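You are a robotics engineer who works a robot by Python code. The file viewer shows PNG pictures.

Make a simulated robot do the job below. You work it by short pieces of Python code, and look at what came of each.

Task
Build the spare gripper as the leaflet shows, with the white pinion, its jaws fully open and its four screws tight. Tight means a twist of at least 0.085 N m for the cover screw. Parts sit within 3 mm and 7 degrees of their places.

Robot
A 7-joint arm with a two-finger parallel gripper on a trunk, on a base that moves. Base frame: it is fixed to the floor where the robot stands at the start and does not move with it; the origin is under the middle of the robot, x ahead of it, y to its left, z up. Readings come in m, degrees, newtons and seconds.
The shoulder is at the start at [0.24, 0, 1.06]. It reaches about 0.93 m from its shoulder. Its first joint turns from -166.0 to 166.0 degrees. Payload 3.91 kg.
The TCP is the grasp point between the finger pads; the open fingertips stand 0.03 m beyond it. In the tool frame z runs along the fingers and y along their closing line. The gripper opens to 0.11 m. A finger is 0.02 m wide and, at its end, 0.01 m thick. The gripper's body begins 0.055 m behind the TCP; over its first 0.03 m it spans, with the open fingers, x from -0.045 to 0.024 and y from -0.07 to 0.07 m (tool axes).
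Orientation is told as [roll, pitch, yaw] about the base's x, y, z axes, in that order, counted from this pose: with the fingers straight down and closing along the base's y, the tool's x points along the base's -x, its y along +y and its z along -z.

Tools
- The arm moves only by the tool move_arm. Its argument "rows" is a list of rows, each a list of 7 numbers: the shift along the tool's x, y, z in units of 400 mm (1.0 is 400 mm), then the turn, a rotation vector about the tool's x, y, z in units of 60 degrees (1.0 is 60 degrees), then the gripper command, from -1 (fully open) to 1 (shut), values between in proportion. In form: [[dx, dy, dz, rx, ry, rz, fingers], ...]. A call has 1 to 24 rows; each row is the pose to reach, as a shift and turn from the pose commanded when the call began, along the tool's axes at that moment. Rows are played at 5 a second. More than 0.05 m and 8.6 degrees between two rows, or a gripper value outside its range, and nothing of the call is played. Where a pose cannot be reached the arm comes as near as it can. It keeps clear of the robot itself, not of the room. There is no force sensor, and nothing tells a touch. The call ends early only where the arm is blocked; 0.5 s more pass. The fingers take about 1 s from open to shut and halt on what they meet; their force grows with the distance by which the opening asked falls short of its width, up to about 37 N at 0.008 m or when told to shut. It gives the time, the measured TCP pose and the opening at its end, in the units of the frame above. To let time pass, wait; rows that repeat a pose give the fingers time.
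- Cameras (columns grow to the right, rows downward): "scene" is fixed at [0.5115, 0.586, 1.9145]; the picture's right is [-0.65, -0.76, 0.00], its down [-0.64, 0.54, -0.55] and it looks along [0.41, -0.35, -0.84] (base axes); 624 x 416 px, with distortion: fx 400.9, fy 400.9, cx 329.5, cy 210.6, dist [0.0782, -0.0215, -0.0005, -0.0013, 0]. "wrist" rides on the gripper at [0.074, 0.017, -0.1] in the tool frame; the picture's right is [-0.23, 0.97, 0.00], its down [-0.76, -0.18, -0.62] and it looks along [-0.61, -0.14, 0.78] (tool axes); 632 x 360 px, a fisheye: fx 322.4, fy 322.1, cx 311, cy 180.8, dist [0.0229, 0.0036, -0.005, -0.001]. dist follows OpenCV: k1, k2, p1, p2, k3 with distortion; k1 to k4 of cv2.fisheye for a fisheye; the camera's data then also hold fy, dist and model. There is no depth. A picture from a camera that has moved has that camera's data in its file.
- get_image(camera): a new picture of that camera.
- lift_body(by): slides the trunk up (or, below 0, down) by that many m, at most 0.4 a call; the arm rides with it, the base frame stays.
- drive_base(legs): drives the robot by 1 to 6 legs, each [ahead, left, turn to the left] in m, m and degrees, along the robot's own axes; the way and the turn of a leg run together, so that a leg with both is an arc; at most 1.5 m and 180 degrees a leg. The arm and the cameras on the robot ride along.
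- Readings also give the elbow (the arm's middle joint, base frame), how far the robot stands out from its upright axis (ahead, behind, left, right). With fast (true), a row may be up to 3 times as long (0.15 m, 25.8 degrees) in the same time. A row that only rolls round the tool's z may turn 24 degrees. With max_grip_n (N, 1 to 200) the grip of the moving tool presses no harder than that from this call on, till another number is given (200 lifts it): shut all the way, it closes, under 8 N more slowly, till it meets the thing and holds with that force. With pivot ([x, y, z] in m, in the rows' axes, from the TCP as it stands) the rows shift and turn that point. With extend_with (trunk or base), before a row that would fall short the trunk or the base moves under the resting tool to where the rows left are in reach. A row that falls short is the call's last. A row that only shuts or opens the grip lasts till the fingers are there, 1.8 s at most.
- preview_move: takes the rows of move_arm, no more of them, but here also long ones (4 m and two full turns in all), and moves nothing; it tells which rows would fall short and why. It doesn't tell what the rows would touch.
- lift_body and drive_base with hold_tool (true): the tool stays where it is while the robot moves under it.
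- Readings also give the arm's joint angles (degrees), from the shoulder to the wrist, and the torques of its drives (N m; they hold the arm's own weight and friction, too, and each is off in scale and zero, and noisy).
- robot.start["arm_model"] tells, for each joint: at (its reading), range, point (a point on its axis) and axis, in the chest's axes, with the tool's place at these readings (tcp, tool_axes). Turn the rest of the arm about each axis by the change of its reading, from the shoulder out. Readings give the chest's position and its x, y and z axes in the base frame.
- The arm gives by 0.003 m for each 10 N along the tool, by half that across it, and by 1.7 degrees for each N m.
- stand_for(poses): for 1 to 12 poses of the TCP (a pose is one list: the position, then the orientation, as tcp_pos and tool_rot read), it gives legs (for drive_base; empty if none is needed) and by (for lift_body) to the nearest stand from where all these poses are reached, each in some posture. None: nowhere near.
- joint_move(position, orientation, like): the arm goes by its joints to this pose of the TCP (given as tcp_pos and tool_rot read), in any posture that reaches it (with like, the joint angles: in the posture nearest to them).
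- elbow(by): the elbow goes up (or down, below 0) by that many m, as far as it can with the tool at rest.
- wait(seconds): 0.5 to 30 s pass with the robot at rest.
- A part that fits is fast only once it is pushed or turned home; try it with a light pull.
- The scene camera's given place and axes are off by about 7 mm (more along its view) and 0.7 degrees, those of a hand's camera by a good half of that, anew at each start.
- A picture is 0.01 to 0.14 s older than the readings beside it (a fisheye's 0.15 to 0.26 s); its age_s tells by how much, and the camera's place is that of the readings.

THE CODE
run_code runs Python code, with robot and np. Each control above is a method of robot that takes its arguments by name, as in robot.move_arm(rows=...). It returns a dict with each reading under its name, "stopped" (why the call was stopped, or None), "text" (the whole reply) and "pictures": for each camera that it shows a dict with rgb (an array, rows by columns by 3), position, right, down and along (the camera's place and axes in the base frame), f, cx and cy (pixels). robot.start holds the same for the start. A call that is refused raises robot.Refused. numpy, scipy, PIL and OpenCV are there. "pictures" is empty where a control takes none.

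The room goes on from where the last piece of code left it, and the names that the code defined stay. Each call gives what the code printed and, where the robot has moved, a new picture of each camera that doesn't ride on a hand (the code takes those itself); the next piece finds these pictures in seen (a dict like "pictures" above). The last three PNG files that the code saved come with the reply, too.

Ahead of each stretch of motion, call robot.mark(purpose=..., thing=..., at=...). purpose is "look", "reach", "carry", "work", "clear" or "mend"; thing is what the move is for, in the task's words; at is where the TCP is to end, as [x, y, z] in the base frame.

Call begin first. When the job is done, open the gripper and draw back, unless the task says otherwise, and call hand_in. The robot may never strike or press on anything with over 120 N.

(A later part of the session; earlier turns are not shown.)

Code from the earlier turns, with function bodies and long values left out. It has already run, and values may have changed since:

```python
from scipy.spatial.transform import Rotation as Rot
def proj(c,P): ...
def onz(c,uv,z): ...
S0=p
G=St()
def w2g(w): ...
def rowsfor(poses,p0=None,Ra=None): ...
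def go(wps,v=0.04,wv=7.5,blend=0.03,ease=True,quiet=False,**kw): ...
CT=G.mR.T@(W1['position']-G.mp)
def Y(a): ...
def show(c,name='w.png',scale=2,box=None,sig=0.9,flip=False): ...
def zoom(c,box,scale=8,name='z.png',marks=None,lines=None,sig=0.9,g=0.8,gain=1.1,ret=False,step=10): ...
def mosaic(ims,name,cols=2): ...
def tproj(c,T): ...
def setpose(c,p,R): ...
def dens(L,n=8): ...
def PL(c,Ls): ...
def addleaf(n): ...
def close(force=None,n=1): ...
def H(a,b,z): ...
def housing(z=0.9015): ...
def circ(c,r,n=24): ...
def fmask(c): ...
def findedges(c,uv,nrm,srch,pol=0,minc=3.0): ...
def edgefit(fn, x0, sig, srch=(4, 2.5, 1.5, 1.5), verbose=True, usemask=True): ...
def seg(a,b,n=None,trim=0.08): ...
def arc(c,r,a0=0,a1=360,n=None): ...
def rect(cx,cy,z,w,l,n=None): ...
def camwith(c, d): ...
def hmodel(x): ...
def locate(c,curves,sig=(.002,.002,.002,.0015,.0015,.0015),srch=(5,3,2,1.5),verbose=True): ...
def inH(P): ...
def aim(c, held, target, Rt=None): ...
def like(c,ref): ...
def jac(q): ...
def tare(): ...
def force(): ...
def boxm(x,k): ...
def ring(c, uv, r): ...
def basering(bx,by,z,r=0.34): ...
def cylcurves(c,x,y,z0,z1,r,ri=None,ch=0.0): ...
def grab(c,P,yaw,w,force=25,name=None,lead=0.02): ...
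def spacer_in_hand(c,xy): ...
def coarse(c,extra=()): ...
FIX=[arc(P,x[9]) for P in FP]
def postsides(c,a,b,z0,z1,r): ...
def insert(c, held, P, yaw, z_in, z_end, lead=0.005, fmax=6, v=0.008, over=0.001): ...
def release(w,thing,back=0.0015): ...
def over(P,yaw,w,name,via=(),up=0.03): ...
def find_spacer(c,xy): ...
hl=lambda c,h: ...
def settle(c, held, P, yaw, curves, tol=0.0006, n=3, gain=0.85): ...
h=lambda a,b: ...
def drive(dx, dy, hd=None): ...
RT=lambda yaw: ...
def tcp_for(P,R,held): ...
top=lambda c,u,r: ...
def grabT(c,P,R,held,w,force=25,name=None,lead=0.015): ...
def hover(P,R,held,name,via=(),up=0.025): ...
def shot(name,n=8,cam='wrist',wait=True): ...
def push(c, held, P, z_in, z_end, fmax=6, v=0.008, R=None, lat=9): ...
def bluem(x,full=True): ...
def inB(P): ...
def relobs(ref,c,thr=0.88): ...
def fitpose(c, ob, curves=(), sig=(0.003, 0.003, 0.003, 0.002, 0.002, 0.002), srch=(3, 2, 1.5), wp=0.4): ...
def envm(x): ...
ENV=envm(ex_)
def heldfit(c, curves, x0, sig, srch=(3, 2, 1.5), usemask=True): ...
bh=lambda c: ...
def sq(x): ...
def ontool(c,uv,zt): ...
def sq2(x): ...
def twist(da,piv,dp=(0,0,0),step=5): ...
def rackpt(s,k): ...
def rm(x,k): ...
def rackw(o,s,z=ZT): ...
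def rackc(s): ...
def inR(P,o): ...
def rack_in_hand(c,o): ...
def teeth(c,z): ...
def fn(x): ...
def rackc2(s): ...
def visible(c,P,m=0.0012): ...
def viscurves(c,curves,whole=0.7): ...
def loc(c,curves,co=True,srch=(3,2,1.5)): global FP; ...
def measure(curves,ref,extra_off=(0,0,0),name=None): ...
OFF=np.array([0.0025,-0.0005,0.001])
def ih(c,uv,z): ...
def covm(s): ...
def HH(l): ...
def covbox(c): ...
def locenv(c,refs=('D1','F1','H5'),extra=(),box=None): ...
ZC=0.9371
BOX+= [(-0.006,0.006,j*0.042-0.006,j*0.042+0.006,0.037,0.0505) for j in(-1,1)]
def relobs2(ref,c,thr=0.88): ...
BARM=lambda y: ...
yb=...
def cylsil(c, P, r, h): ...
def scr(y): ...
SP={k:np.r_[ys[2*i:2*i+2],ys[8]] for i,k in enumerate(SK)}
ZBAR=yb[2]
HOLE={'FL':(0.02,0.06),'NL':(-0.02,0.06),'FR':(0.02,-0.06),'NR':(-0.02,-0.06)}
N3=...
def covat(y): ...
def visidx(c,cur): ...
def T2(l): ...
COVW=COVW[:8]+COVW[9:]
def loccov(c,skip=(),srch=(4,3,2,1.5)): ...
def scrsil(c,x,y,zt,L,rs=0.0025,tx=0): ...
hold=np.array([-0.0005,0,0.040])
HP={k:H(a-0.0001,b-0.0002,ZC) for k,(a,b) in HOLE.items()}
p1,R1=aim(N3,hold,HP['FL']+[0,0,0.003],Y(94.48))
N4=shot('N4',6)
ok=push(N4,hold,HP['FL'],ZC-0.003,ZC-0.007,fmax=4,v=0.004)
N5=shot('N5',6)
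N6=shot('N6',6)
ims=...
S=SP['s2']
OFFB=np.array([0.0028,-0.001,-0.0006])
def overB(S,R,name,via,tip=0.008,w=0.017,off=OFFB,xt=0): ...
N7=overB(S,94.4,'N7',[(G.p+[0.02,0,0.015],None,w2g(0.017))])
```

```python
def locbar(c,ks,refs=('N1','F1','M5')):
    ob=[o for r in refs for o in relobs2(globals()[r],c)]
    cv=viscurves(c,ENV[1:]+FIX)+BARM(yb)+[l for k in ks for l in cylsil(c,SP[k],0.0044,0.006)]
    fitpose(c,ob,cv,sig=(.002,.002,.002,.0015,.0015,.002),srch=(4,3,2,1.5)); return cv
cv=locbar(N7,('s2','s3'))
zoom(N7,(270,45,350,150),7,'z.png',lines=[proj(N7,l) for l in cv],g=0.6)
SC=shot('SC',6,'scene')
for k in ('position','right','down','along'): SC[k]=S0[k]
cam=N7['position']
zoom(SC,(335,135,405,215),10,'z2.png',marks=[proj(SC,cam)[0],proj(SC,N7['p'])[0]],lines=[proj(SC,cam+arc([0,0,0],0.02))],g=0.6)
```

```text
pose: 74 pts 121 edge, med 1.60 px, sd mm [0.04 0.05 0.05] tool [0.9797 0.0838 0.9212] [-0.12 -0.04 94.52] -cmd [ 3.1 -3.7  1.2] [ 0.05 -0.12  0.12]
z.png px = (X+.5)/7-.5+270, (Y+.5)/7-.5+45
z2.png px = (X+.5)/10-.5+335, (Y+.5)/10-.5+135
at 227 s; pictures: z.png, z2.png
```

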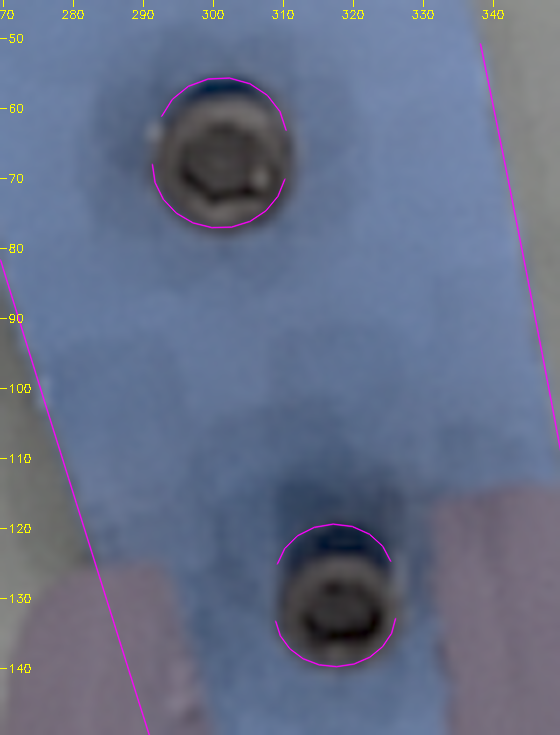

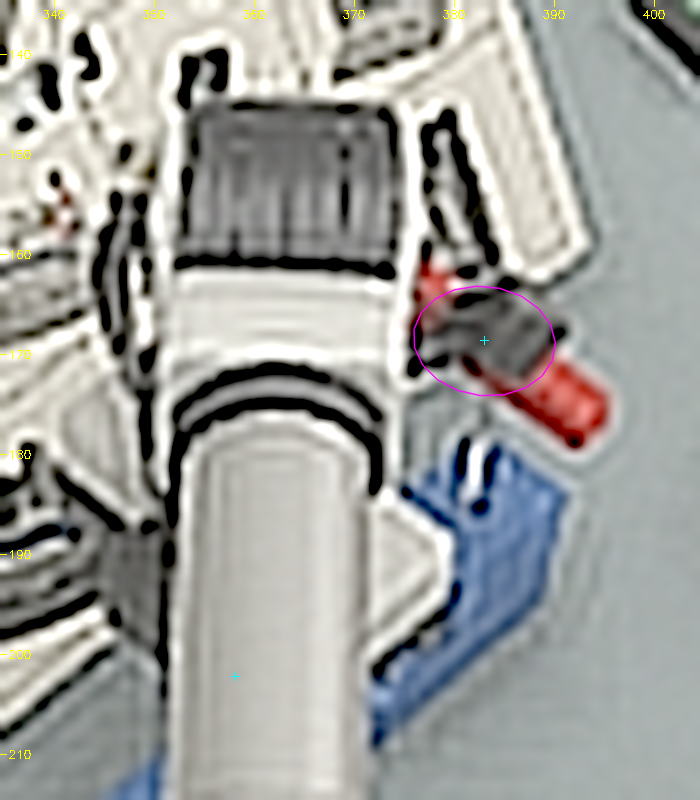

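```python
def scrfit(c,zt,x0=0,show_=True):
    # place of the held head along the tool's x, from its top rim
    a=np.degrees(np.arctan2(CT[1],CT[0]))
    x=edgefit(lambda x:[(c,tproj(c,arc([x[0],0,zt],0.0046,a+180-40,a+180+35,15)))],[x0],[.002],srch=(3,2,1.5),verbose=False,usemask=False)
    print('held x mm',round(x[0]*1e3,2)); return x[0]
print(scrfit(N3,0.0243),scrfit(N4,0.0243))
N8=grab(N7,[S[0]-0.0001,S[1],ZBAR+0.030+0.001],94.4,0.017,force=25,name='N8',lead=0.006)
locbar(N8,('s3',),refs=('N7',)); hh=N8['R'].T@(S-N8['p']); print(G.r['grip_width'],hh)
hold=np.array([hh[0],0,hh[2]+0.0157])
robot.mark(purpose='carry',thing='screw 2',at=list(HP['FR']+[0,0,0.034]))
p0=G.p.copy(); OFF0=OFF.copy(); OFF=np.array([0.0035,-0.0015,0.001])
N9=hover(HP['FR']+[0,0,0.004],120,hold,'N9',via=[(p0+[0,0,0.016],None,None,0.015),(p0+[-0.025,0,0.07],None)],up=0.022)
loccov(N9,skip=(6,)); x=scrfit(N9,hh[2],hh[0]); hold[0]=x; print(np.round(inH(N9['p']+N9['R']@hold)*1e3,2))
show(N9,'w.png');zoom(N9,(285,100,350,165),10,'z.png',g=0.55,lines=scrsil(N9,x,0,hh[2],0.008)+[proj(N9,l) for l in COVW[4:8]])
```

```text
held x mm -0.82
held x mm -0.82
-0.0008150527809512968 -0.0008172822625793765
t 229.2 tcp [0.9771 0.0881 0.9078] rot [0.0, 0.3, 94.3] w 0.009 | err mm [ 0.8 -2.   4.3] deg [-0.25 -0.14  0.02] stop None
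   q [-38.7  99.5  92.5  87.3  80.3  87.8  41.8] tq [-0.91, 16.98, -7.56, -3.72, -0.11, -0.06, -0.03] elbow [0.6929, 0.313, 1.1173] chest [0.3097, 0.0897, 1.0617]
pose: 28 pts 100 edge, med 1.74 px, sd mm [0.04 0.05 0.05] tool [0.9785 0.0882 0.9056] [-0.16  0.04 94.51] -cmd [ 2.2 -2.   2.1] [ 0.02 -0.28  0.23]
0.0089 [ 0.0017 -0.0008  0.0241]
t 232.3 tcp [0.8068 0.0161 0.9802] rot [0.1, 0.0, 119.8] w 0.0089 | err mm [2.5 0.4 0.3] deg [-0.05  0.09 -0.2 ] stop None
   q [-47.1 108.5  80.1 119.3  69.2  89.3  -9.1] tq [-0.56, 12.97, -8.11, -5.27, -0.07, 0.09, -0.05] elbow [0.6463, 0.3416, 1.1754] chest [0.3103, 0.0891, 1.059]
pose: 0 pts 67 edge, med 1.02 px, sd mm [0.39 0.35 0.82] tool [0.8083 0.014  0.9801] [  0.03  -0.02 119.8 ] -cmd [ 4.  -1.7  0.2] [ 0.    0.03 -0.2 ]
held x mm 1.6
[ 20.3  -60.31  40.24]
z.png px = (X+.5)/10-.5+285, (Y+.5)/10-.5+100
at 233 s; pictures: scene, w.png, z.png
```

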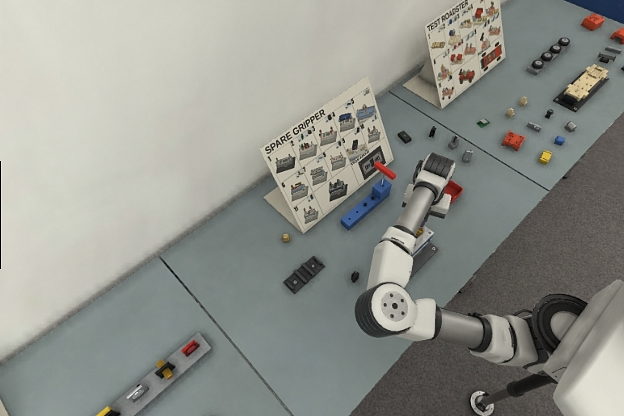

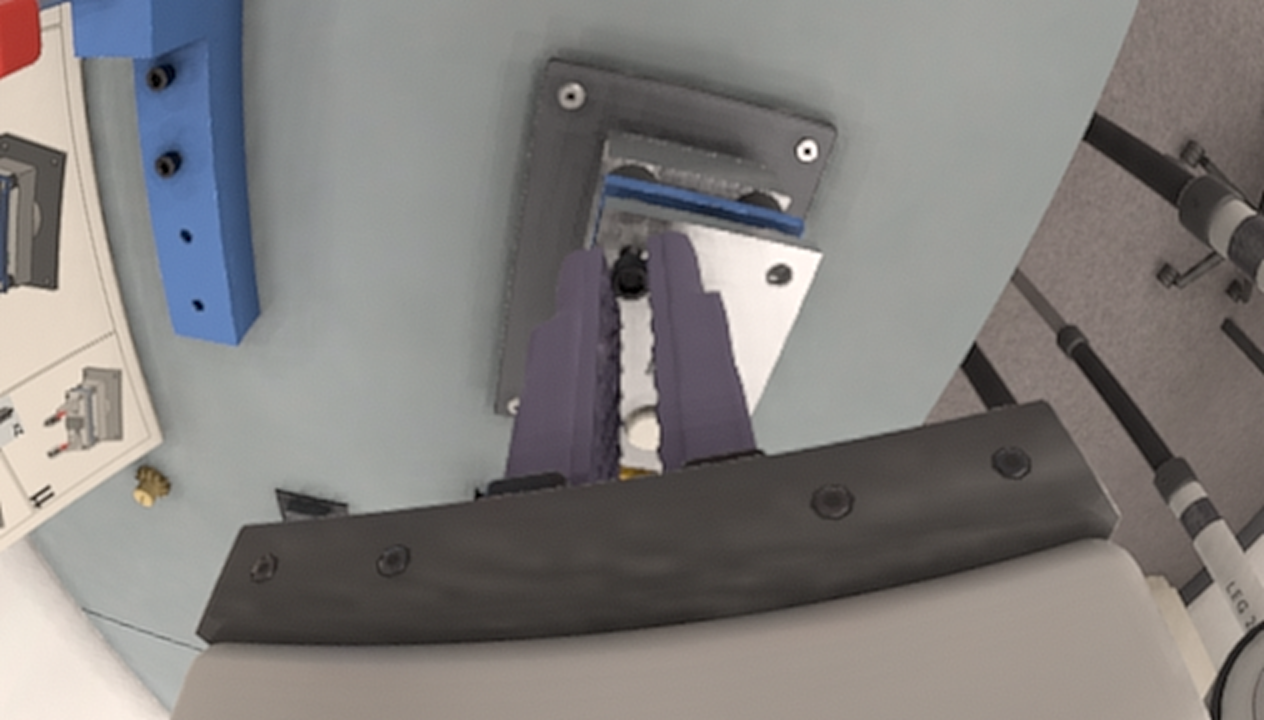

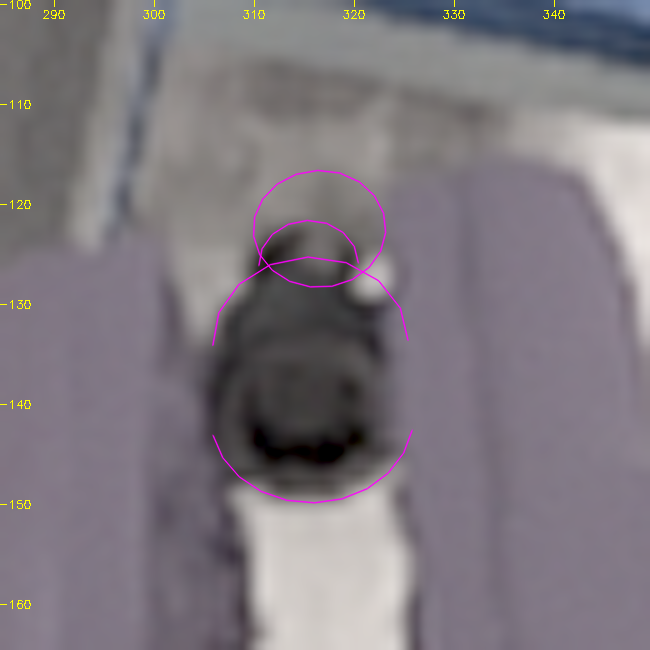

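```python
def locall(c,skip=(),srch=(3,2,1.5),extra=(),refs=()):
    B=BOX[:]; BOX[:]=[b for b in BOX if b[4]>0.036]
    cv=viscurves(c,[l for i,l in enumerate(COVW) if i not in skip],whole=0.9); BOX[:]=B
    cv+=viscurves(c,FIX+ENV[1:],whole=0.9)+list(extra)
    ob=[o for r in refs for o in relobs2(globals()[r],c)]
    fitpose(c,ob,cv,sig=(.002,.002,.0015,.0015,.0015,.002),srch=srch); c['cv']=cv; return cv
cv=locall(N9,skip=(6,)); print(np.round(inH(N9['p']+N9['R']@hold)*1e3,2))
cv=locall(N9,skip=(6,),extra=BARM(yb)); print(np.round(inH(N9['p']+N9['R']@hold)*1e3,2))
zoom(N9,(235,15,435,215),5,'z.png',lines=[proj(N9,l) for l in cv])
```

```text
pose: 0 pts 134 edge, med 0.21 px, sd mm [0.15 0.13 0.22] tool [0.8082 0.0141 0.9799] [ -0.1   -0.07 119.8 ] -cmd [ 3.9 -1.7  0. ] [ 0.12 -0.05 -0.2 ]
[ 20.23 -60.21  40.09]
pose: 0 pts 229 edge, med 0.28 px, sd mm [0.14 0.08 0.14] tool [0.8081 0.0143 0.9796] [ -0.07  -0.03 119.86] -cmd [ 3.7 -1.4 -0.3] [ 0.06 -0.05 -0.14]
[ 20.12 -60.03  39.75]
z.png px = (X+.5)/5-.5+235, (Y+.5)/5-.5+15
at 233 s; pictures: z.png
```

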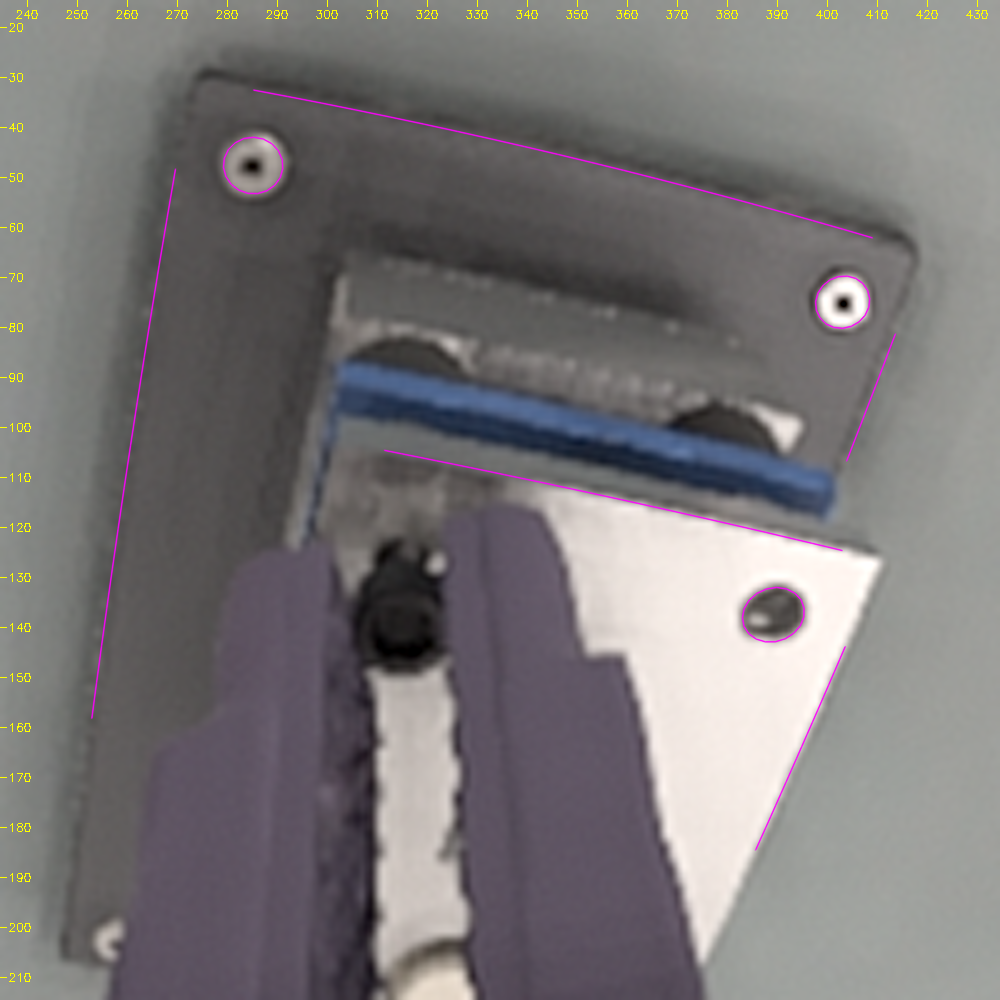

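```python
ok=push(N9,hold,HP['FR'],ZC-0.003,ZC-0.0068,fmax=4,v=0.004); print(ok)
O1=shot('O1',6); like(O1,N9); locall(O1,skip=(6,),extra=BARM(yb)); print(np.round(inH(O1['p']+O1['R']@hold)*1e3,2))
zoom(O1,(285,100,350,165),10,'z.png',g=0.55,lines=scrsil(O1,hold[0],0,hh[2],0.008)+[proj(O1,COVW[6])])
```

```text
push N [ 0.4 -0.5 -0.9] dtq [ 0.25 -0.11  0.12  0.32  0.12 -0.11 -0.05]
t 234.4 tcp [0.8065 0.0162 0.9725] rot [0.1, -0.1, 119.8] w 0.009 | err mm [2.4 0.7 2.1] deg [ 0.04  0.14 -0.2 ] stop None
   q [-46.9 108.   81.1 119.7  70.   88.6  -9.5] tq [-0.34, 13.02, -9.34, -5.73, -0.08, -0.33, 0.05] elbow [0.649, 0.3407, 1.172] chest [0.3103, 0.0891, 1.0589]
   push N [ 0.9 -2.2  0.6] dtq [ 0.42 -0.19 -0.84 -0.05  0.07 -0.54  0.03]
True
pose: 0 pts 215 edge, med 0.29 px, sd mm [0.13 0.09 0.13] tool [0.8077 0.0137 0.9706] [ -0.11  -0.1  119.87] -cmd [ 3.5 -1.8  0.2] [ 0.14 -0.04 -0.13]
[ 19.69 -60.52  30.81]
z.png px = (X+.5)/10-.5+285, (Y+.5)/10-.5+100
at 235 s; pictures: scene, z.png
```

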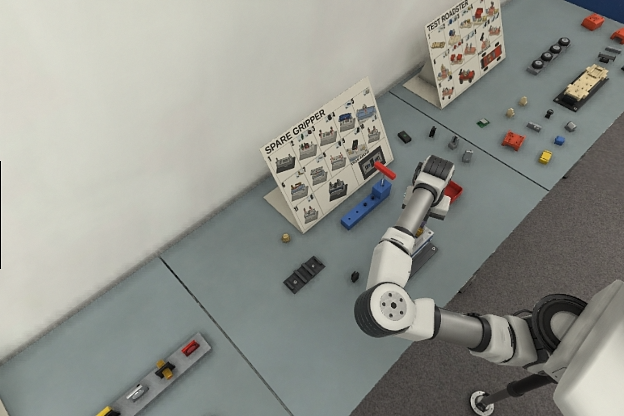

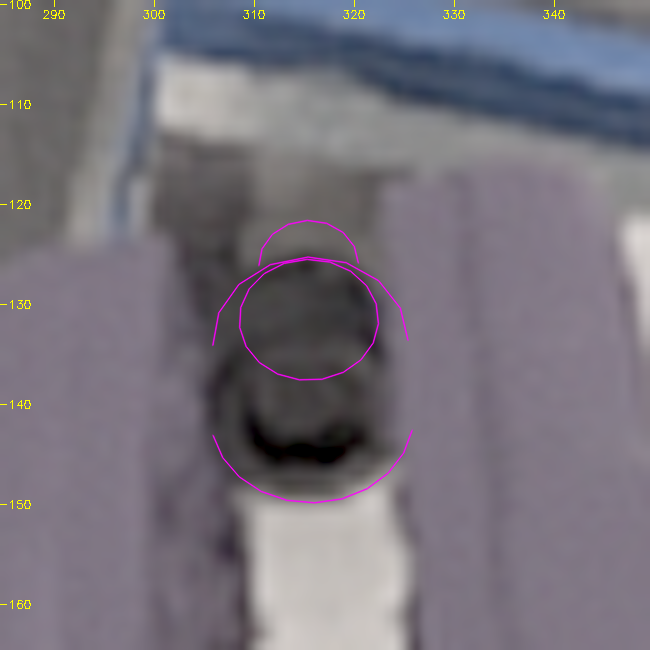

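```python
release(0.0155,'screw 2',0.0)
S=SP['s3']; robot.mark(purpose='reach',thing='screw 3',at=[S[0],S[1],0.905])
p0=G.p.copy()
via=[(p0+[0,0,0.022],None,None,0.025),(p0+[0.05,0.02,0.045],Y(170),w2g(0.017)),(np.array([0.95,0.055,0.99]),Y(255))]
p=S+[0,0,0.008+0.030]-OFFB
print(robot.preview_move(rows=rowsfor([(p+[-0.1,0,0.08],Y(200),G.g),(p,Y(274.4),G.g)]))['text'][:400])
O2=overB(S,274.4,'O2',via)
show(O2,'w.png')
```

```text
every row is in reach
t 241.6 tcp [0.983  0.0516 0.922 ] rot [-0.1, 0.1, -85.8] w 0.017 | err mm [ 3.6 -0.8  1.9] deg [ 0.09  0.11 -0.2 ] stop None
   q [ -33.2  106.7   98.4   84.7   72.5   83.6 -139.1] tq [-1.17, 18.37, -8.86, -5.04, -0.05, 0.13, 0.01] elbow [0.702, 0.2801, 1.1579] chest [0.3108, 0.0897, 1.0588]
at 242 s; pictures: scene, w.png
```

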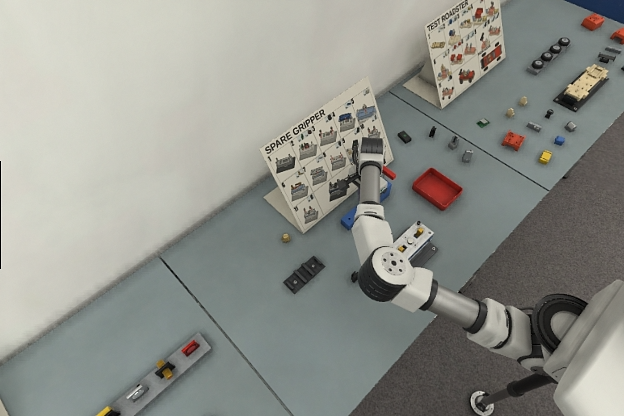

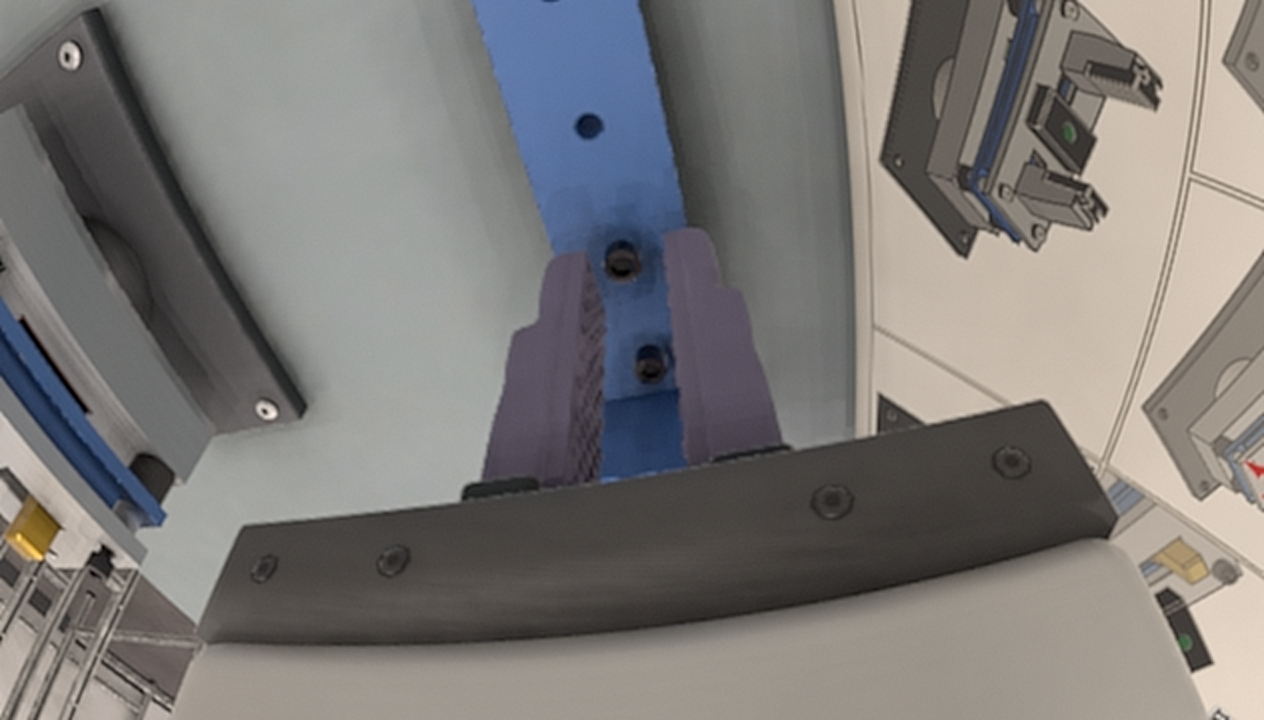

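```python
setpose(O2,O2['p']+[0.002,0,0],O2['R'])
cv=locbar(O2,('s3','s4'),refs=('N1','N7'))
zoom(O2,(270,100,350,210),7,'z.png',lines=[proj(O2,l) for l in cv],g=0.6)
zoom(O2,(0,200,110,310),7,'z2.png',lines=[proj(O2,l) for l in cylsil(O2,H(0.02,-0.06,ZC+0.009),0.0047,0.0065)],g=0.8)
print(onz(O2,(310.5,131),0.8815)-S, onz(O2,(326,197.5),ZBAR))
```

```text
pose: 36 pts 171 edge, med 1.32 px, sd mm [0.04 0.05 0.05] tool [0.9847 0.0533 0.9207] [  0.02  -0.   -85.61] -cmd [5.3 0.9 0.6] [-0.   -0.02 -0.01]
z.png px = (X+.5)/7-.5+270, (Y+.5)/7-.5+100
z2.png px = (X+.5)/7-.5+0, (Y+.5)/7-.5+200
[-0.0005  0.0009  0.    ] [0.9834 0.     0.8736]
at 242 s; pictures: z.png, z2.png
```

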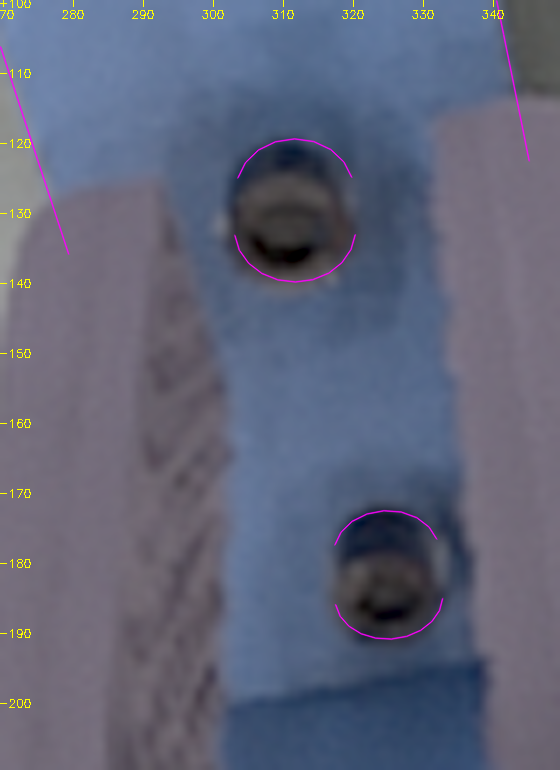

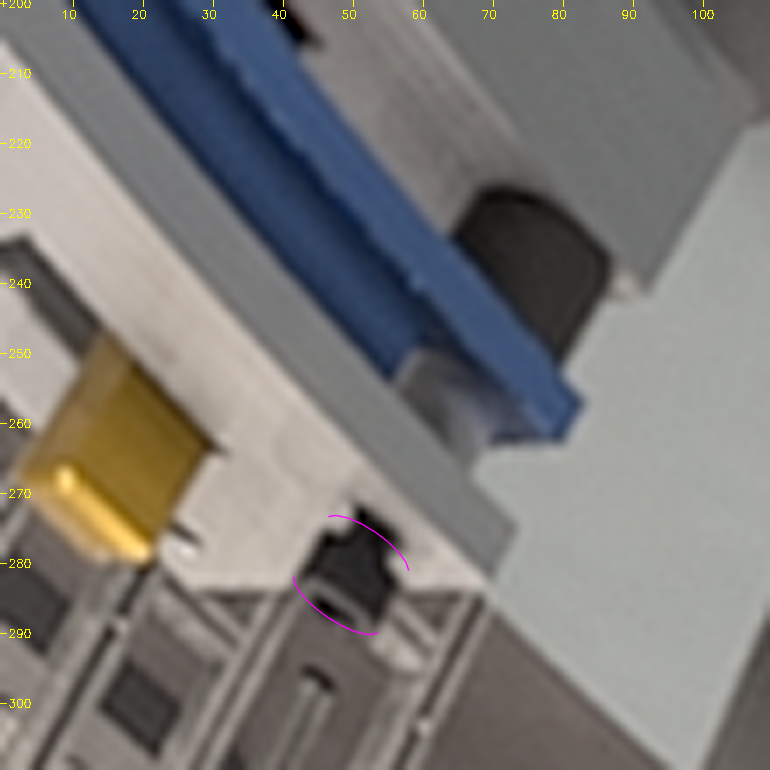

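```python
O3=grab(O2,[S[0]-0.0004,S[1]+0.0003,ZBAR+0.030+0.001],274.4,0.017,force=25,name='O3',lead=0.006)
locbar(O3,(),refs=('O2',)); hh=O3['R'].T@(S-O3['p']); print(G.r['grip_width'],hh)
hold=np.array([hh[0],0,hh[2]+0.0157])
robot.mark(purpose='carry',thing='screw 3',at=list(HP['NR']+[0,0,0.034]))
p0=G.p.copy(); OFF=np.array([0.0035,-0.001,0.0005])
O4=hover(HP['NR']+[0,0,0.004],250,hold,'O4',via=[(p0+[0,0,0.016],None,None,0.015),(p0+[-0.04,0.004,0.08],None),(np.array([0.84,0.025,1.01]),Y(258))],up=0.026)
locall(O4,skip=(4,),srch=(4,3,2,1.5)); x=scrfit(O4,hh[2],hh[0]); hold[0]=x; print(np.round(inH(O4['p']+O4['R']@hold)*1e3,2))
zoom(O4,(170,0,470,200),4,'w.png',lines=[proj(O4,l) for l in O4['cv']]);zoom(O4,(285,100,350,165),10,'z.png',g=0.55,lines=scrsil(O4,x,0,hh[2],0.008)+[proj(O4,l) for l in COVW[4:8]])
```

```text
t 243.8 tcp [0.9799 0.0488 0.9063] rot [0.1, -0.1, -85.8] w 0.0092 | err mm [ 3.4 -2.1  2.3] deg [-0.09 -0.13 -0.21] stop None
   q [ -33.5  105.8   99.3   86.2   73.4   82.1 -140.1] tq [-0.73, 17.5, -7.92, -4.8, -0.06, 0.21, -0.01] elbow [0.704, 0.2829, 1.1521] chest [0.3106, 0.0897, 1.0589]
pose: 18 pts 133 edge, med 1.97 px, sd mm [0.03 0.05 0.06] tool [0.9808 0.0511 0.9058] [  0.04  -0.02 -85.66] -cmd [4.3 0.2 1.8] [-0.02 -0.07 -0.07]
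0.0092 [0.0003 0.0014 0.0243]
t 247.1 tcp [0.7652 0.0087 0.9825] rot [0.1, -0.1, -110.0] w 0.0091 | err mm [-0.  -1.6  1.9] deg [-0.13 -0.06  0.  ] stop None
   q [ -48.7  107.3   76.6  126.1   68.2   90.1 -145. ] tq [-0.66, 12.42, -8.11, -5.79, -0.11, 0.21, 0.01] elbow [0.6421, 0.3494, 1.1715] chest [0.3108, 0.0897, 1.0591]
pose: 0 pts 141 edge, med 1.28 px, sd mm [0.07 0.1  0.14] tool [0.7679 0.0096 0.9814] [  -0.      0.1  -110.04] -cmd [ 2.7 -0.8  0.7] [ 0.09 -0.03 -0.04]
held x mm -0.04
[-21.02 -60.14  41.32]
w.png px = (X+.5)/4-.5+170, (Y+.5)/4-.5+0
z.png px = (X+.5)/10-.5+285, (Y+.5)/10-.5+100
at 248 s; pictures: scene, w.png, z.png
```

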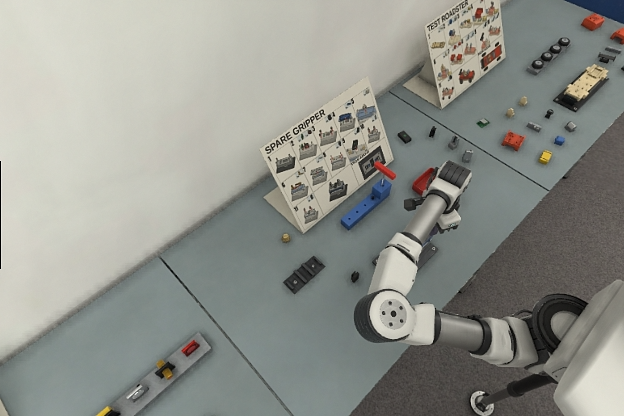

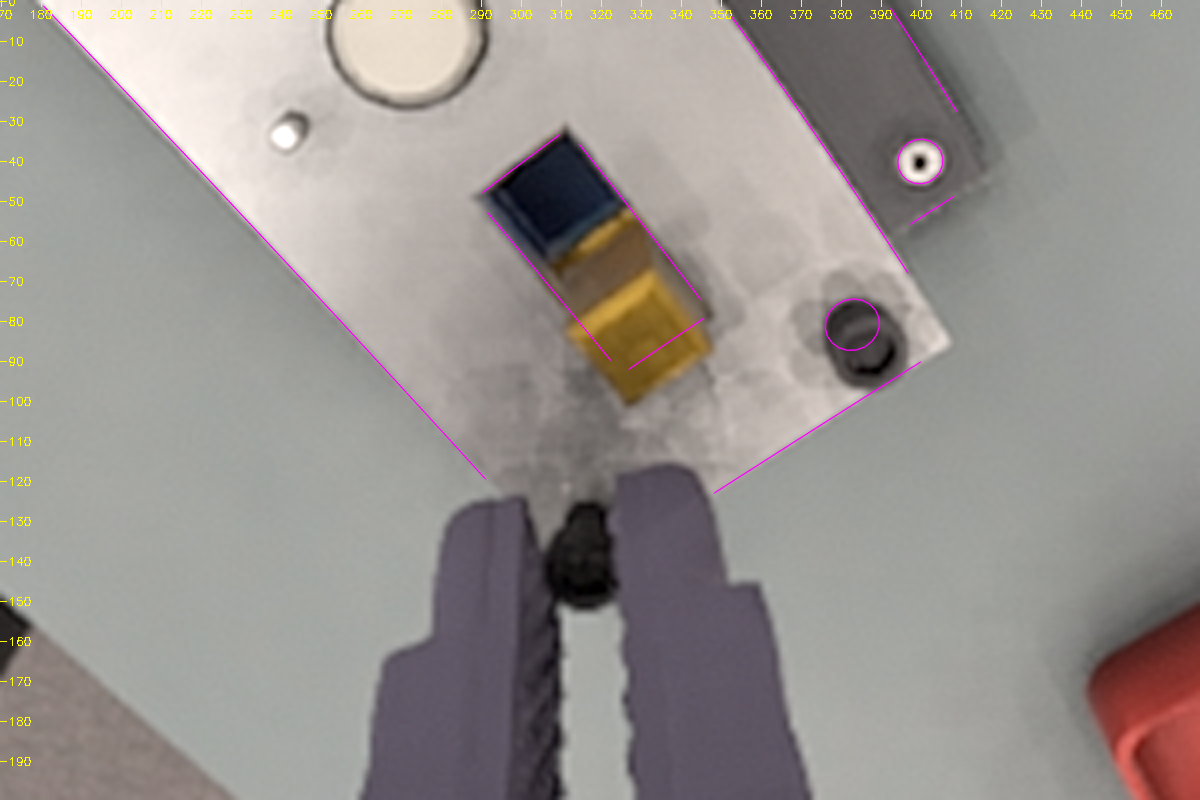

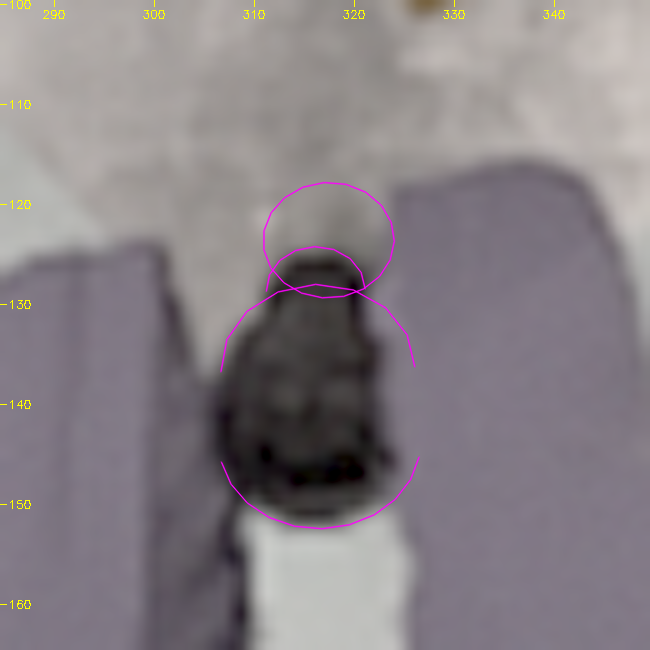

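```python
ok=push(O4,hold,HP['NR']+[0.0002,0,0],ZC-0.003,ZC-0.0068,fmax=4,v=0.004); print(ok)
O5=shot('O5',6); like(O5,O4); locall(O5,skip=(4,6)); print(np.round(inH(O5['p']+O5['R']@hold)*1e3,2))
zoom(O5,(285,100,350,165),10,'z.png',g=0.55,lines=scrsil(O5,hold[0],0,hh[2],0.008)+[proj(O5,COVW[4])])
```

```text
push N [ 2.   0.8 -1.4] dtq [-0.62 -0.51  0.32 -0.47  0.45  0.11  0.02]
t 249.1 tcp [0.7664 0.0086 0.9723] rot [0.0, -0.2, -110.3] w 0.009 | err mm [ 0.1 -1.8  2.7] deg [-0.19  0.07 -0.3 ] stop None
   q [ -48.6  106.6   78.1  126.4   69.5   89.2 -145. ] tq [-1.95, 12.64, -7.42, -6.52, 0.64, 0.51, -0.01] elbow [0.6431, 0.3502, 1.1684] chest [0.3105, 0.0895, 1.0591]
   push N [ 3.1  2.  -1.8] dtq [-1.13 -0.26  0.62 -0.72  0.73  0.3  -0.02]
True
pose: 0 pts 122 edge, med 0.61 px, sd mm [0.06 0.09 0.13] tool [0.7687 0.0092 0.9704] [   0.03    0.17 -110.07] -cmd [ 2.4 -1.2  0.8] [ 0.15 -0.09 -0.07]
[-20.18 -60.53  30.31]
z.png px = (X+.5)/10-.5+285, (Y+.5)/10-.5+100
at 250 s; pictures: scene, z.png
```

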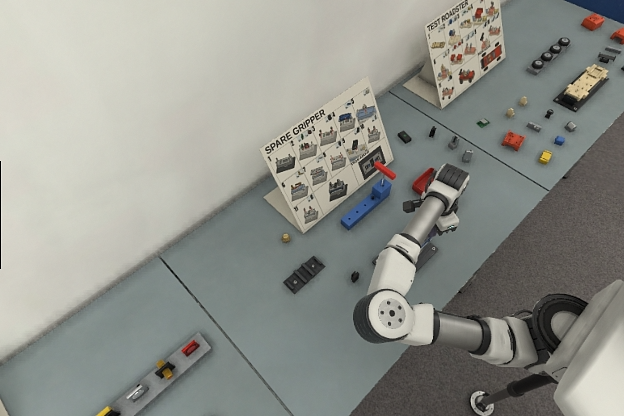

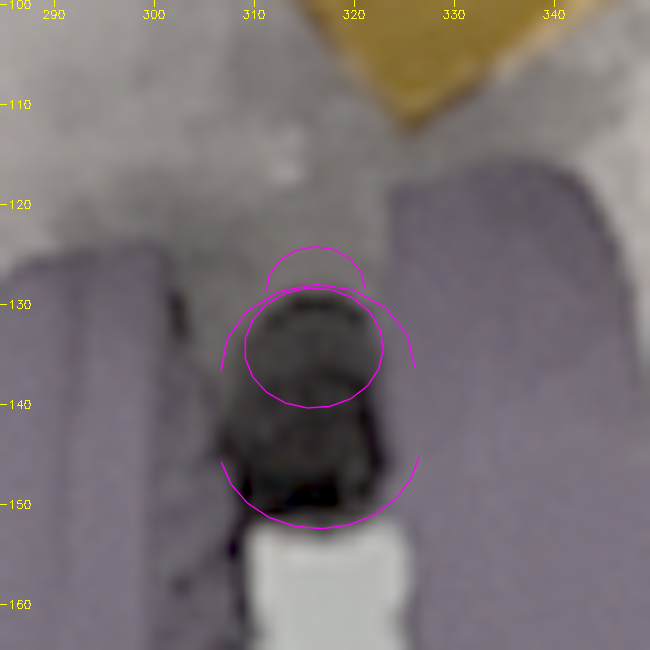

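```python
release(0.0155,'screw 3',0.0)
S=SP['s4']; robot.mark(purpose='reach',thing='screw 4',at=[S[0],S[1]+0.006,0.906])
TILT=Rot.from_euler('y',-14,degrees=True).as_matrix(); R4=Y(274.4)@TILT; print(R4[:,2])
p0=G.p.copy(); off=np.array([0.0048,0.0005,0.001])
via=[(p0+[0,0,0.022],None,None,0.025),(p0+[0.04,0.008,0.04],Y(256),w2g(0.017)),(np.array([0.93,0.028,0.995]),R4)]
O6=overB(S,R4,'O6',via,tip=0.010,off=off,xt=0.0015)
cv=locbar(O6,('s4',),refs=('O2',))
show(O6,'w.png'); zoom(O6,(270,90,350,190),7,'z.png',lines=[proj(O6,l) for l in cv],g=0.6)
print(O6['p']+O6['R']@[0.0015,0,0.03]-S)
```

```text
[ 0.0186 -0.2412 -0.9703]
t 253.2 tcp [0.981  0.0191 0.9236] rot [0.1, -13.9, -85.9] w 0.0169 | err mm [ 1.6 -2.6  3.7] deg [ 0.11 -0.09 -0.28] stop None
   q [ -36.5   96.9   88.1   86.8   74.3   81.4 -139.9] tq [-0.74, 18.67, -9.55, -3.5, -0.32, -0.01, -0.02] elbow [0.7006, 0.2998, 1.1023] chest [0.3099, 0.0891, 1.0598]
pose: 3 pts 92 edge, med 2.04 px, sd mm [0.05 0.15 0.14] tool [0.9832 0.0221 0.9226] [  0.15 -14.03 -85.48] -cmd [3.8 0.4 2.6] [-0.02 -0.14  0.15]
z.png px = (X+.5)/7-.5+270, (Y+.5)/7-.5+90
[-0.0009 -0.0001  0.0116]
at 254 s; pictures: scene, w.png, z.png
```

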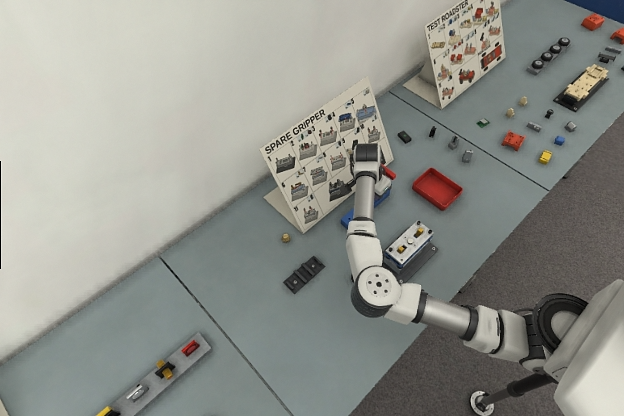

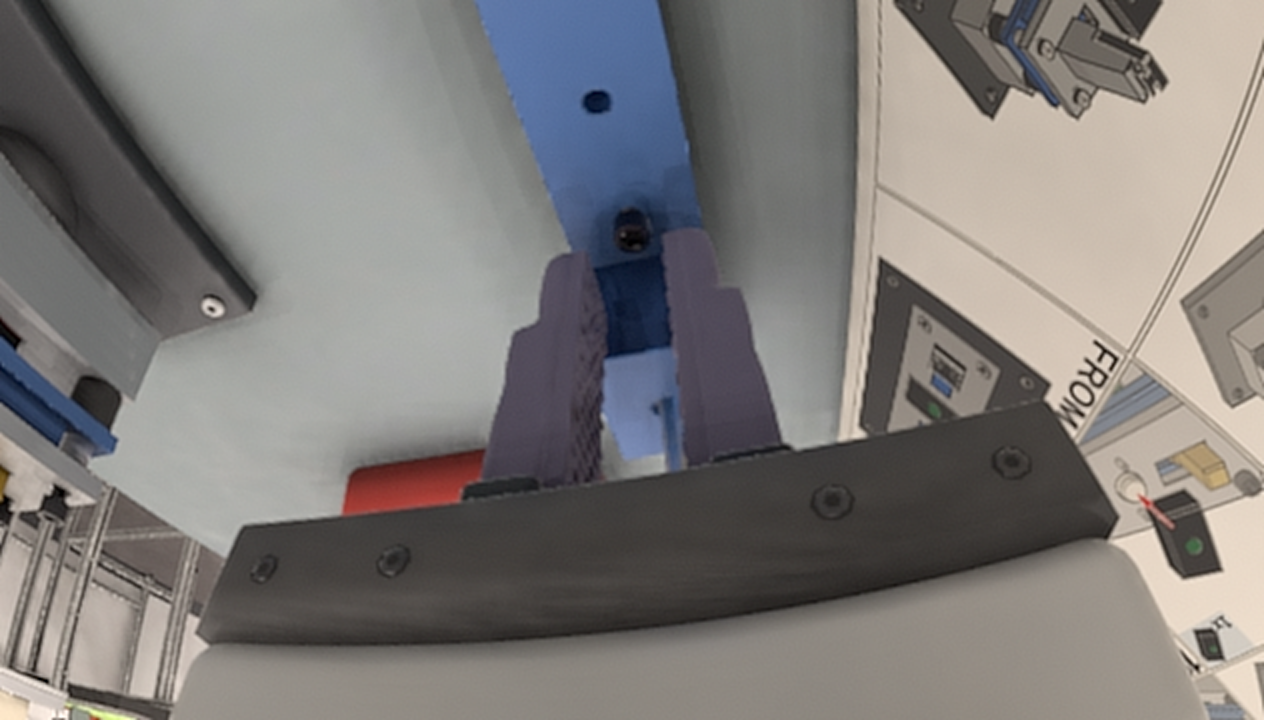

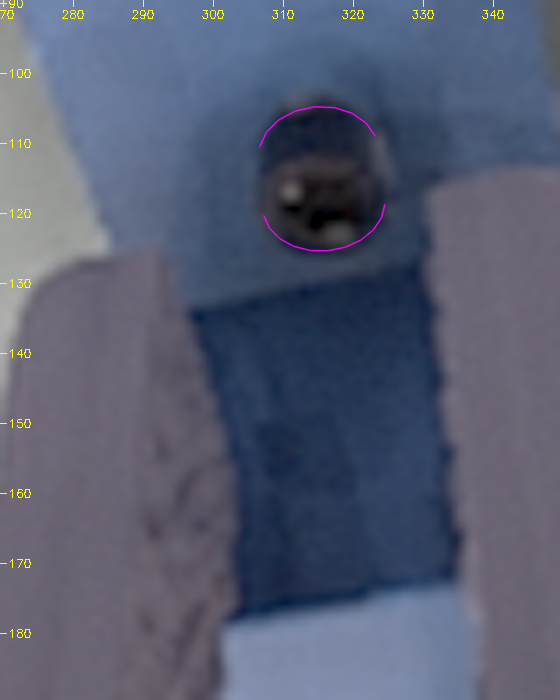

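```python
O7=grabT(O6,[S[0],S[1],ZBAR+0.0028],R4,np.array([0.001,0,0.030]),0.017,force=25,name='O7',lead=0.006)
locbar(O7,(),refs=('O6',)); top=O7['R'].T@(S-O7['p']); ax=O7['R'].T@[0,0,-1.]; print(G.r['grip_width'],top,ax)
top[1]=0; hold=top+ax*0.0157
zoom(O7,(285,100,350,165),10,'z2.png',g=0.55,lines=[proj(O7,l) for l in cylsil(O7,O7['p']+O7['R']@top,0.0046,0.007)])
robot.mark(purpose='carry',thing='screw 4',at=list(HP['NL']+[0,0.005,0.034]))
p0=G.p.copy(); OFF=np.array([0.0032,-0.0012,0.001]); R5=Y(287)@TILT
O8=hover(HP['NL']+[0,0,0.004],R5,hold,'O8',via=[(p0+[0,0.0005,0.016],None,None,0.015),(p0+[-0.02,0.025,0.08],None),(np.array([0.85,0.10,1.015]),Y(282)@TILT)],up=0.03)
locall(O8,skip=(4,5,6,7),srch=(4,3,2,1.5)); print(np.round(inH(O8['p']+O8['R']@hold)*1e3,2))
zoom(O8,(170,0,470,240),4,'w.png',lines=[proj(O8,l) for l in O8['cv']])
Pt=O8['p']+O8['R']@top
zoom(O8,(285,100,350,165),10,'z.png',g=0.55,lines=[proj(O8,l) for l in cylsil(O8,Pt,0.0046,0.007)+cylsil(O8,Pt-[0,0,0.007],0.0025,0.008)[1:]+COVW[4:8]])
```

```text
t 255.7 tcp [0.9812 0.0199 0.9089] rot [0.1, -14.0, -85.9] w 0.0093 | err mm [ 0.9 -2.4  5.7] deg [-0.02 -0.24 -0.12] stop None
   q [ -36.7   95.8   89.2   87.1   75.2   80.2 -139.7] tq [-1.12, 15.5, -7.1, -3.14, 0.0, 0.22, -0.04] elbow [0.703, 0.3061, 1.0967] chest [0.3095, 0.0892, 1.0599]
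pose: 4 pts 77 edge, med 2.13 px, sd mm [0.04 0.11 0.09] tool [0.983  0.0228 0.9071] [  0.18 -14.08 -85.46] -cmd [2.7 0.6 3.9] [-0.09 -0.32  0.34]
0.0092 [-0.0001  0.001   0.0264] [ 0.2434 -0.003   0.9699]
z2.png px = (X+.5)/10-.5+285, (Y+.5)/10-.5+100
t 259.2 tcp [0.7563 0.1359 0.9831] rot [-0.2, -14.2, -73.2] w 0.0092 | err mm [ 1.9 -0.7  1.7] deg [-0.25  0.13 -0.25] stop None
   q [ -77.3   99.6   72.9  130.6   66.1   83.3 -158.2] tq [-0.38, 12.64, -7.8, -5.55, -0.18, -0.09, -0.03] elbow [0.4938, 0.4419, 1.1294] chest [0.3099, 0.0891, 1.06]
pose: 0 pts 135 edge, med 2.16 px, sd mm [0.16 0.17 0.18] tool [0.7574 0.1371 0.9815] [  0.1  -13.81 -73.09] -cmd [3.  0.4 0.1] [ 0.21 -0.03 -0.06]
[-20.18  61.59  40.17]
w.png px = (X+.5)/4-.5+170, (Y+.5)/4-.5+0
z.png px = (X+.5)/10-.5+285, (Y+.5)/10-.5+100
at 260 s; pictures: scene, z2.png, w.png, z.png
```

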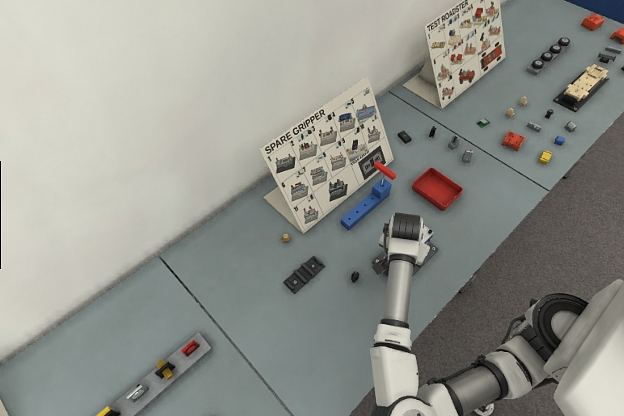

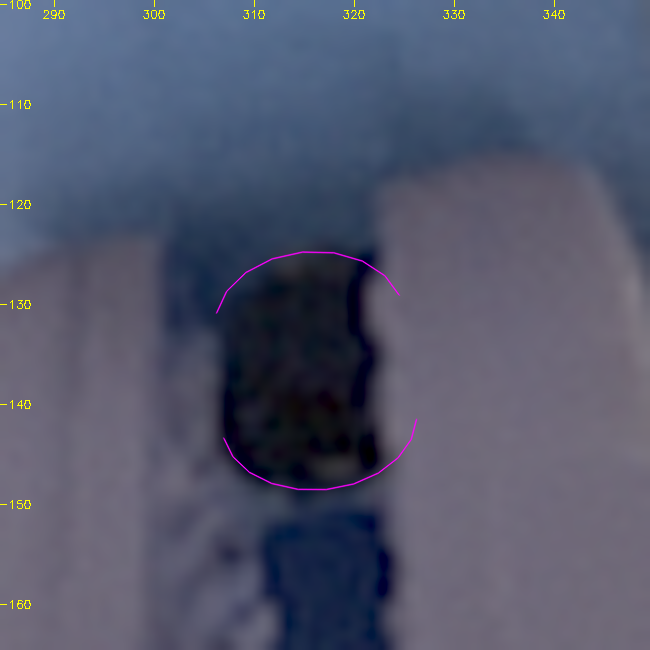

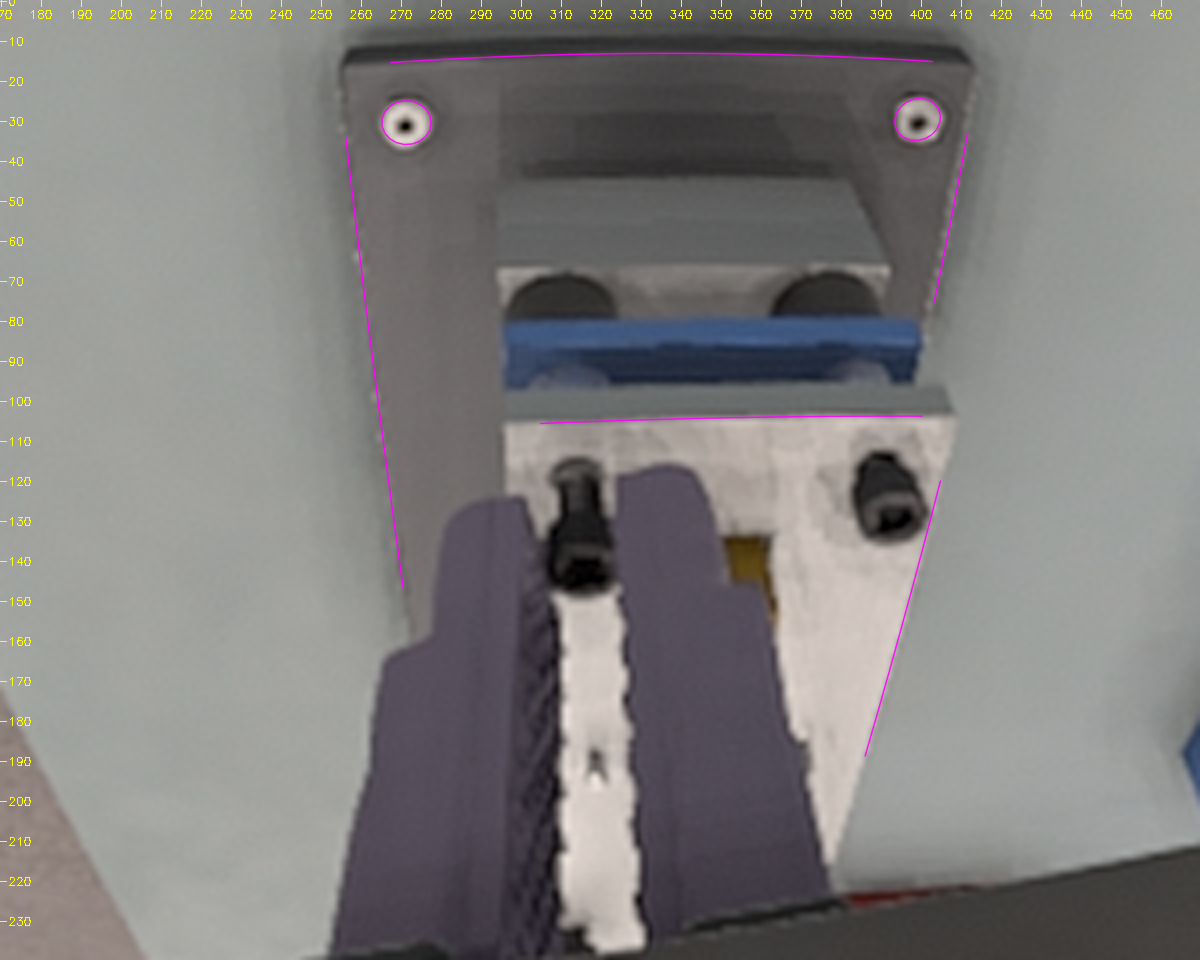

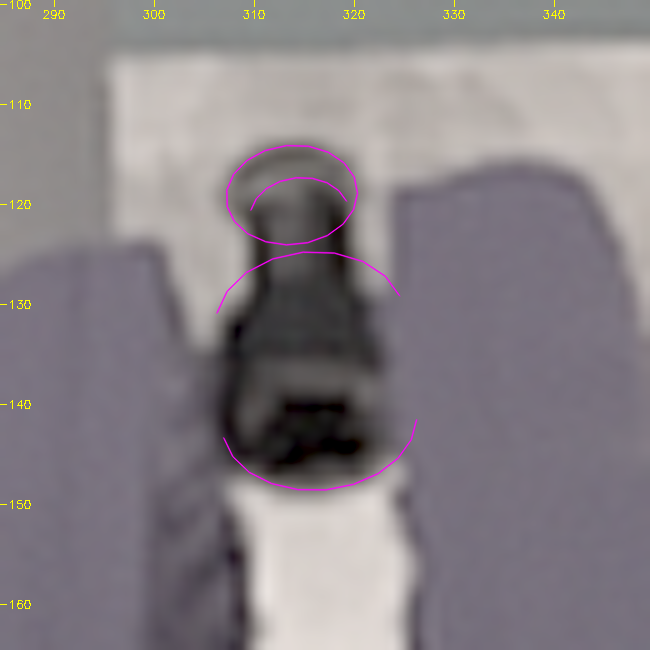

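```python
p1,R1=aim(O8,hold,HP['NL']+[0,0,0.002]); go([(p1,R1)],v=0.006,quiet=True)
O9=shot('O9',6); like(O9,O8); locall(O9,skip=(4,5,6,7)); e=inH(O9['p']+O9['R']@hold); print(np.round(e*1e3,2))
if np.hypot(e[0]+0.0201,e[1]-0.0598)<0.001:
    ok=push(O9,hold,HP['NL'],ZC-0.003,ZC-0.0065,fmax=4,v=0.004); print(ok)
    Q1=shot('Q1',6); like(Q1,O9); locall(Q1,skip=(4,5,6,7)); print(np.round(inH(Q1['p']+Q1['R']@hold)*1e3,2))
    Pt=Q1['p']+Q1['R']@top
    zoom(Q1,(280,90,420,170),8,'z.png',g=0.6,lines=[proj(Q1,l) for l in cylsil(Q1,Pt,0.0046,0.006)+cylsil(Q1,H(0.02,0.06,ZC+0.009),0.0046,0.006)])
```

```text
pose: 0 pts 134 edge, med 0.52 px, sd mm [0.16 0.16 0.17] tool [0.7576 0.1355 0.98  ] [  0.1  -13.72 -73.09] -cmd [ 3.   0.6 -0.3] [ 0.29 -0.01 -0.07]
[-20.07  60.07  38.63]
   push N [ 0.3 -0.3 -0.6] dtq [-0.03 -0.2   0.06  0.23  0.06 -0.06 -0.03]
t 262.1 tcp [0.7562 0.1341 0.9752] rot [-0.1, -14.3, -73.1] w 0.0092 | err mm [ 1.6 -0.5  2.9] deg [-0.32  0.01 -0.12] stop None
   q [ -77.2   99.3   74.   131.2   67.2   82.5 -158.6] tq [-0.63, 12.12, -7.69, -4.81, -0.3, 0.01, 0.01] elbow [0.4978, 0.4436, 1.1256] chest [0.3101, 0.0891, 1.06]
   push N [-0.6 -0.4 -1. ] dtq [ 0.14 -0.21  0.27  0.5  -0.1   0.06  0.  ]
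True
pose: 0 pts 130 edge, med 0.86 px, sd mm [0.15 0.15 0.15] tool [0.7575 0.1347 0.9732] [  0.09 -13.7  -73.05] -cmd [2.8 0.1 0.9] [ 0.32  0.   -0.03]
[-20.29  59.34  31.85]
z.png px = (X+.5)/8-.5+280, (Y+.5)/8-.5+90
at 263 s; pictures: scene, z.png
```

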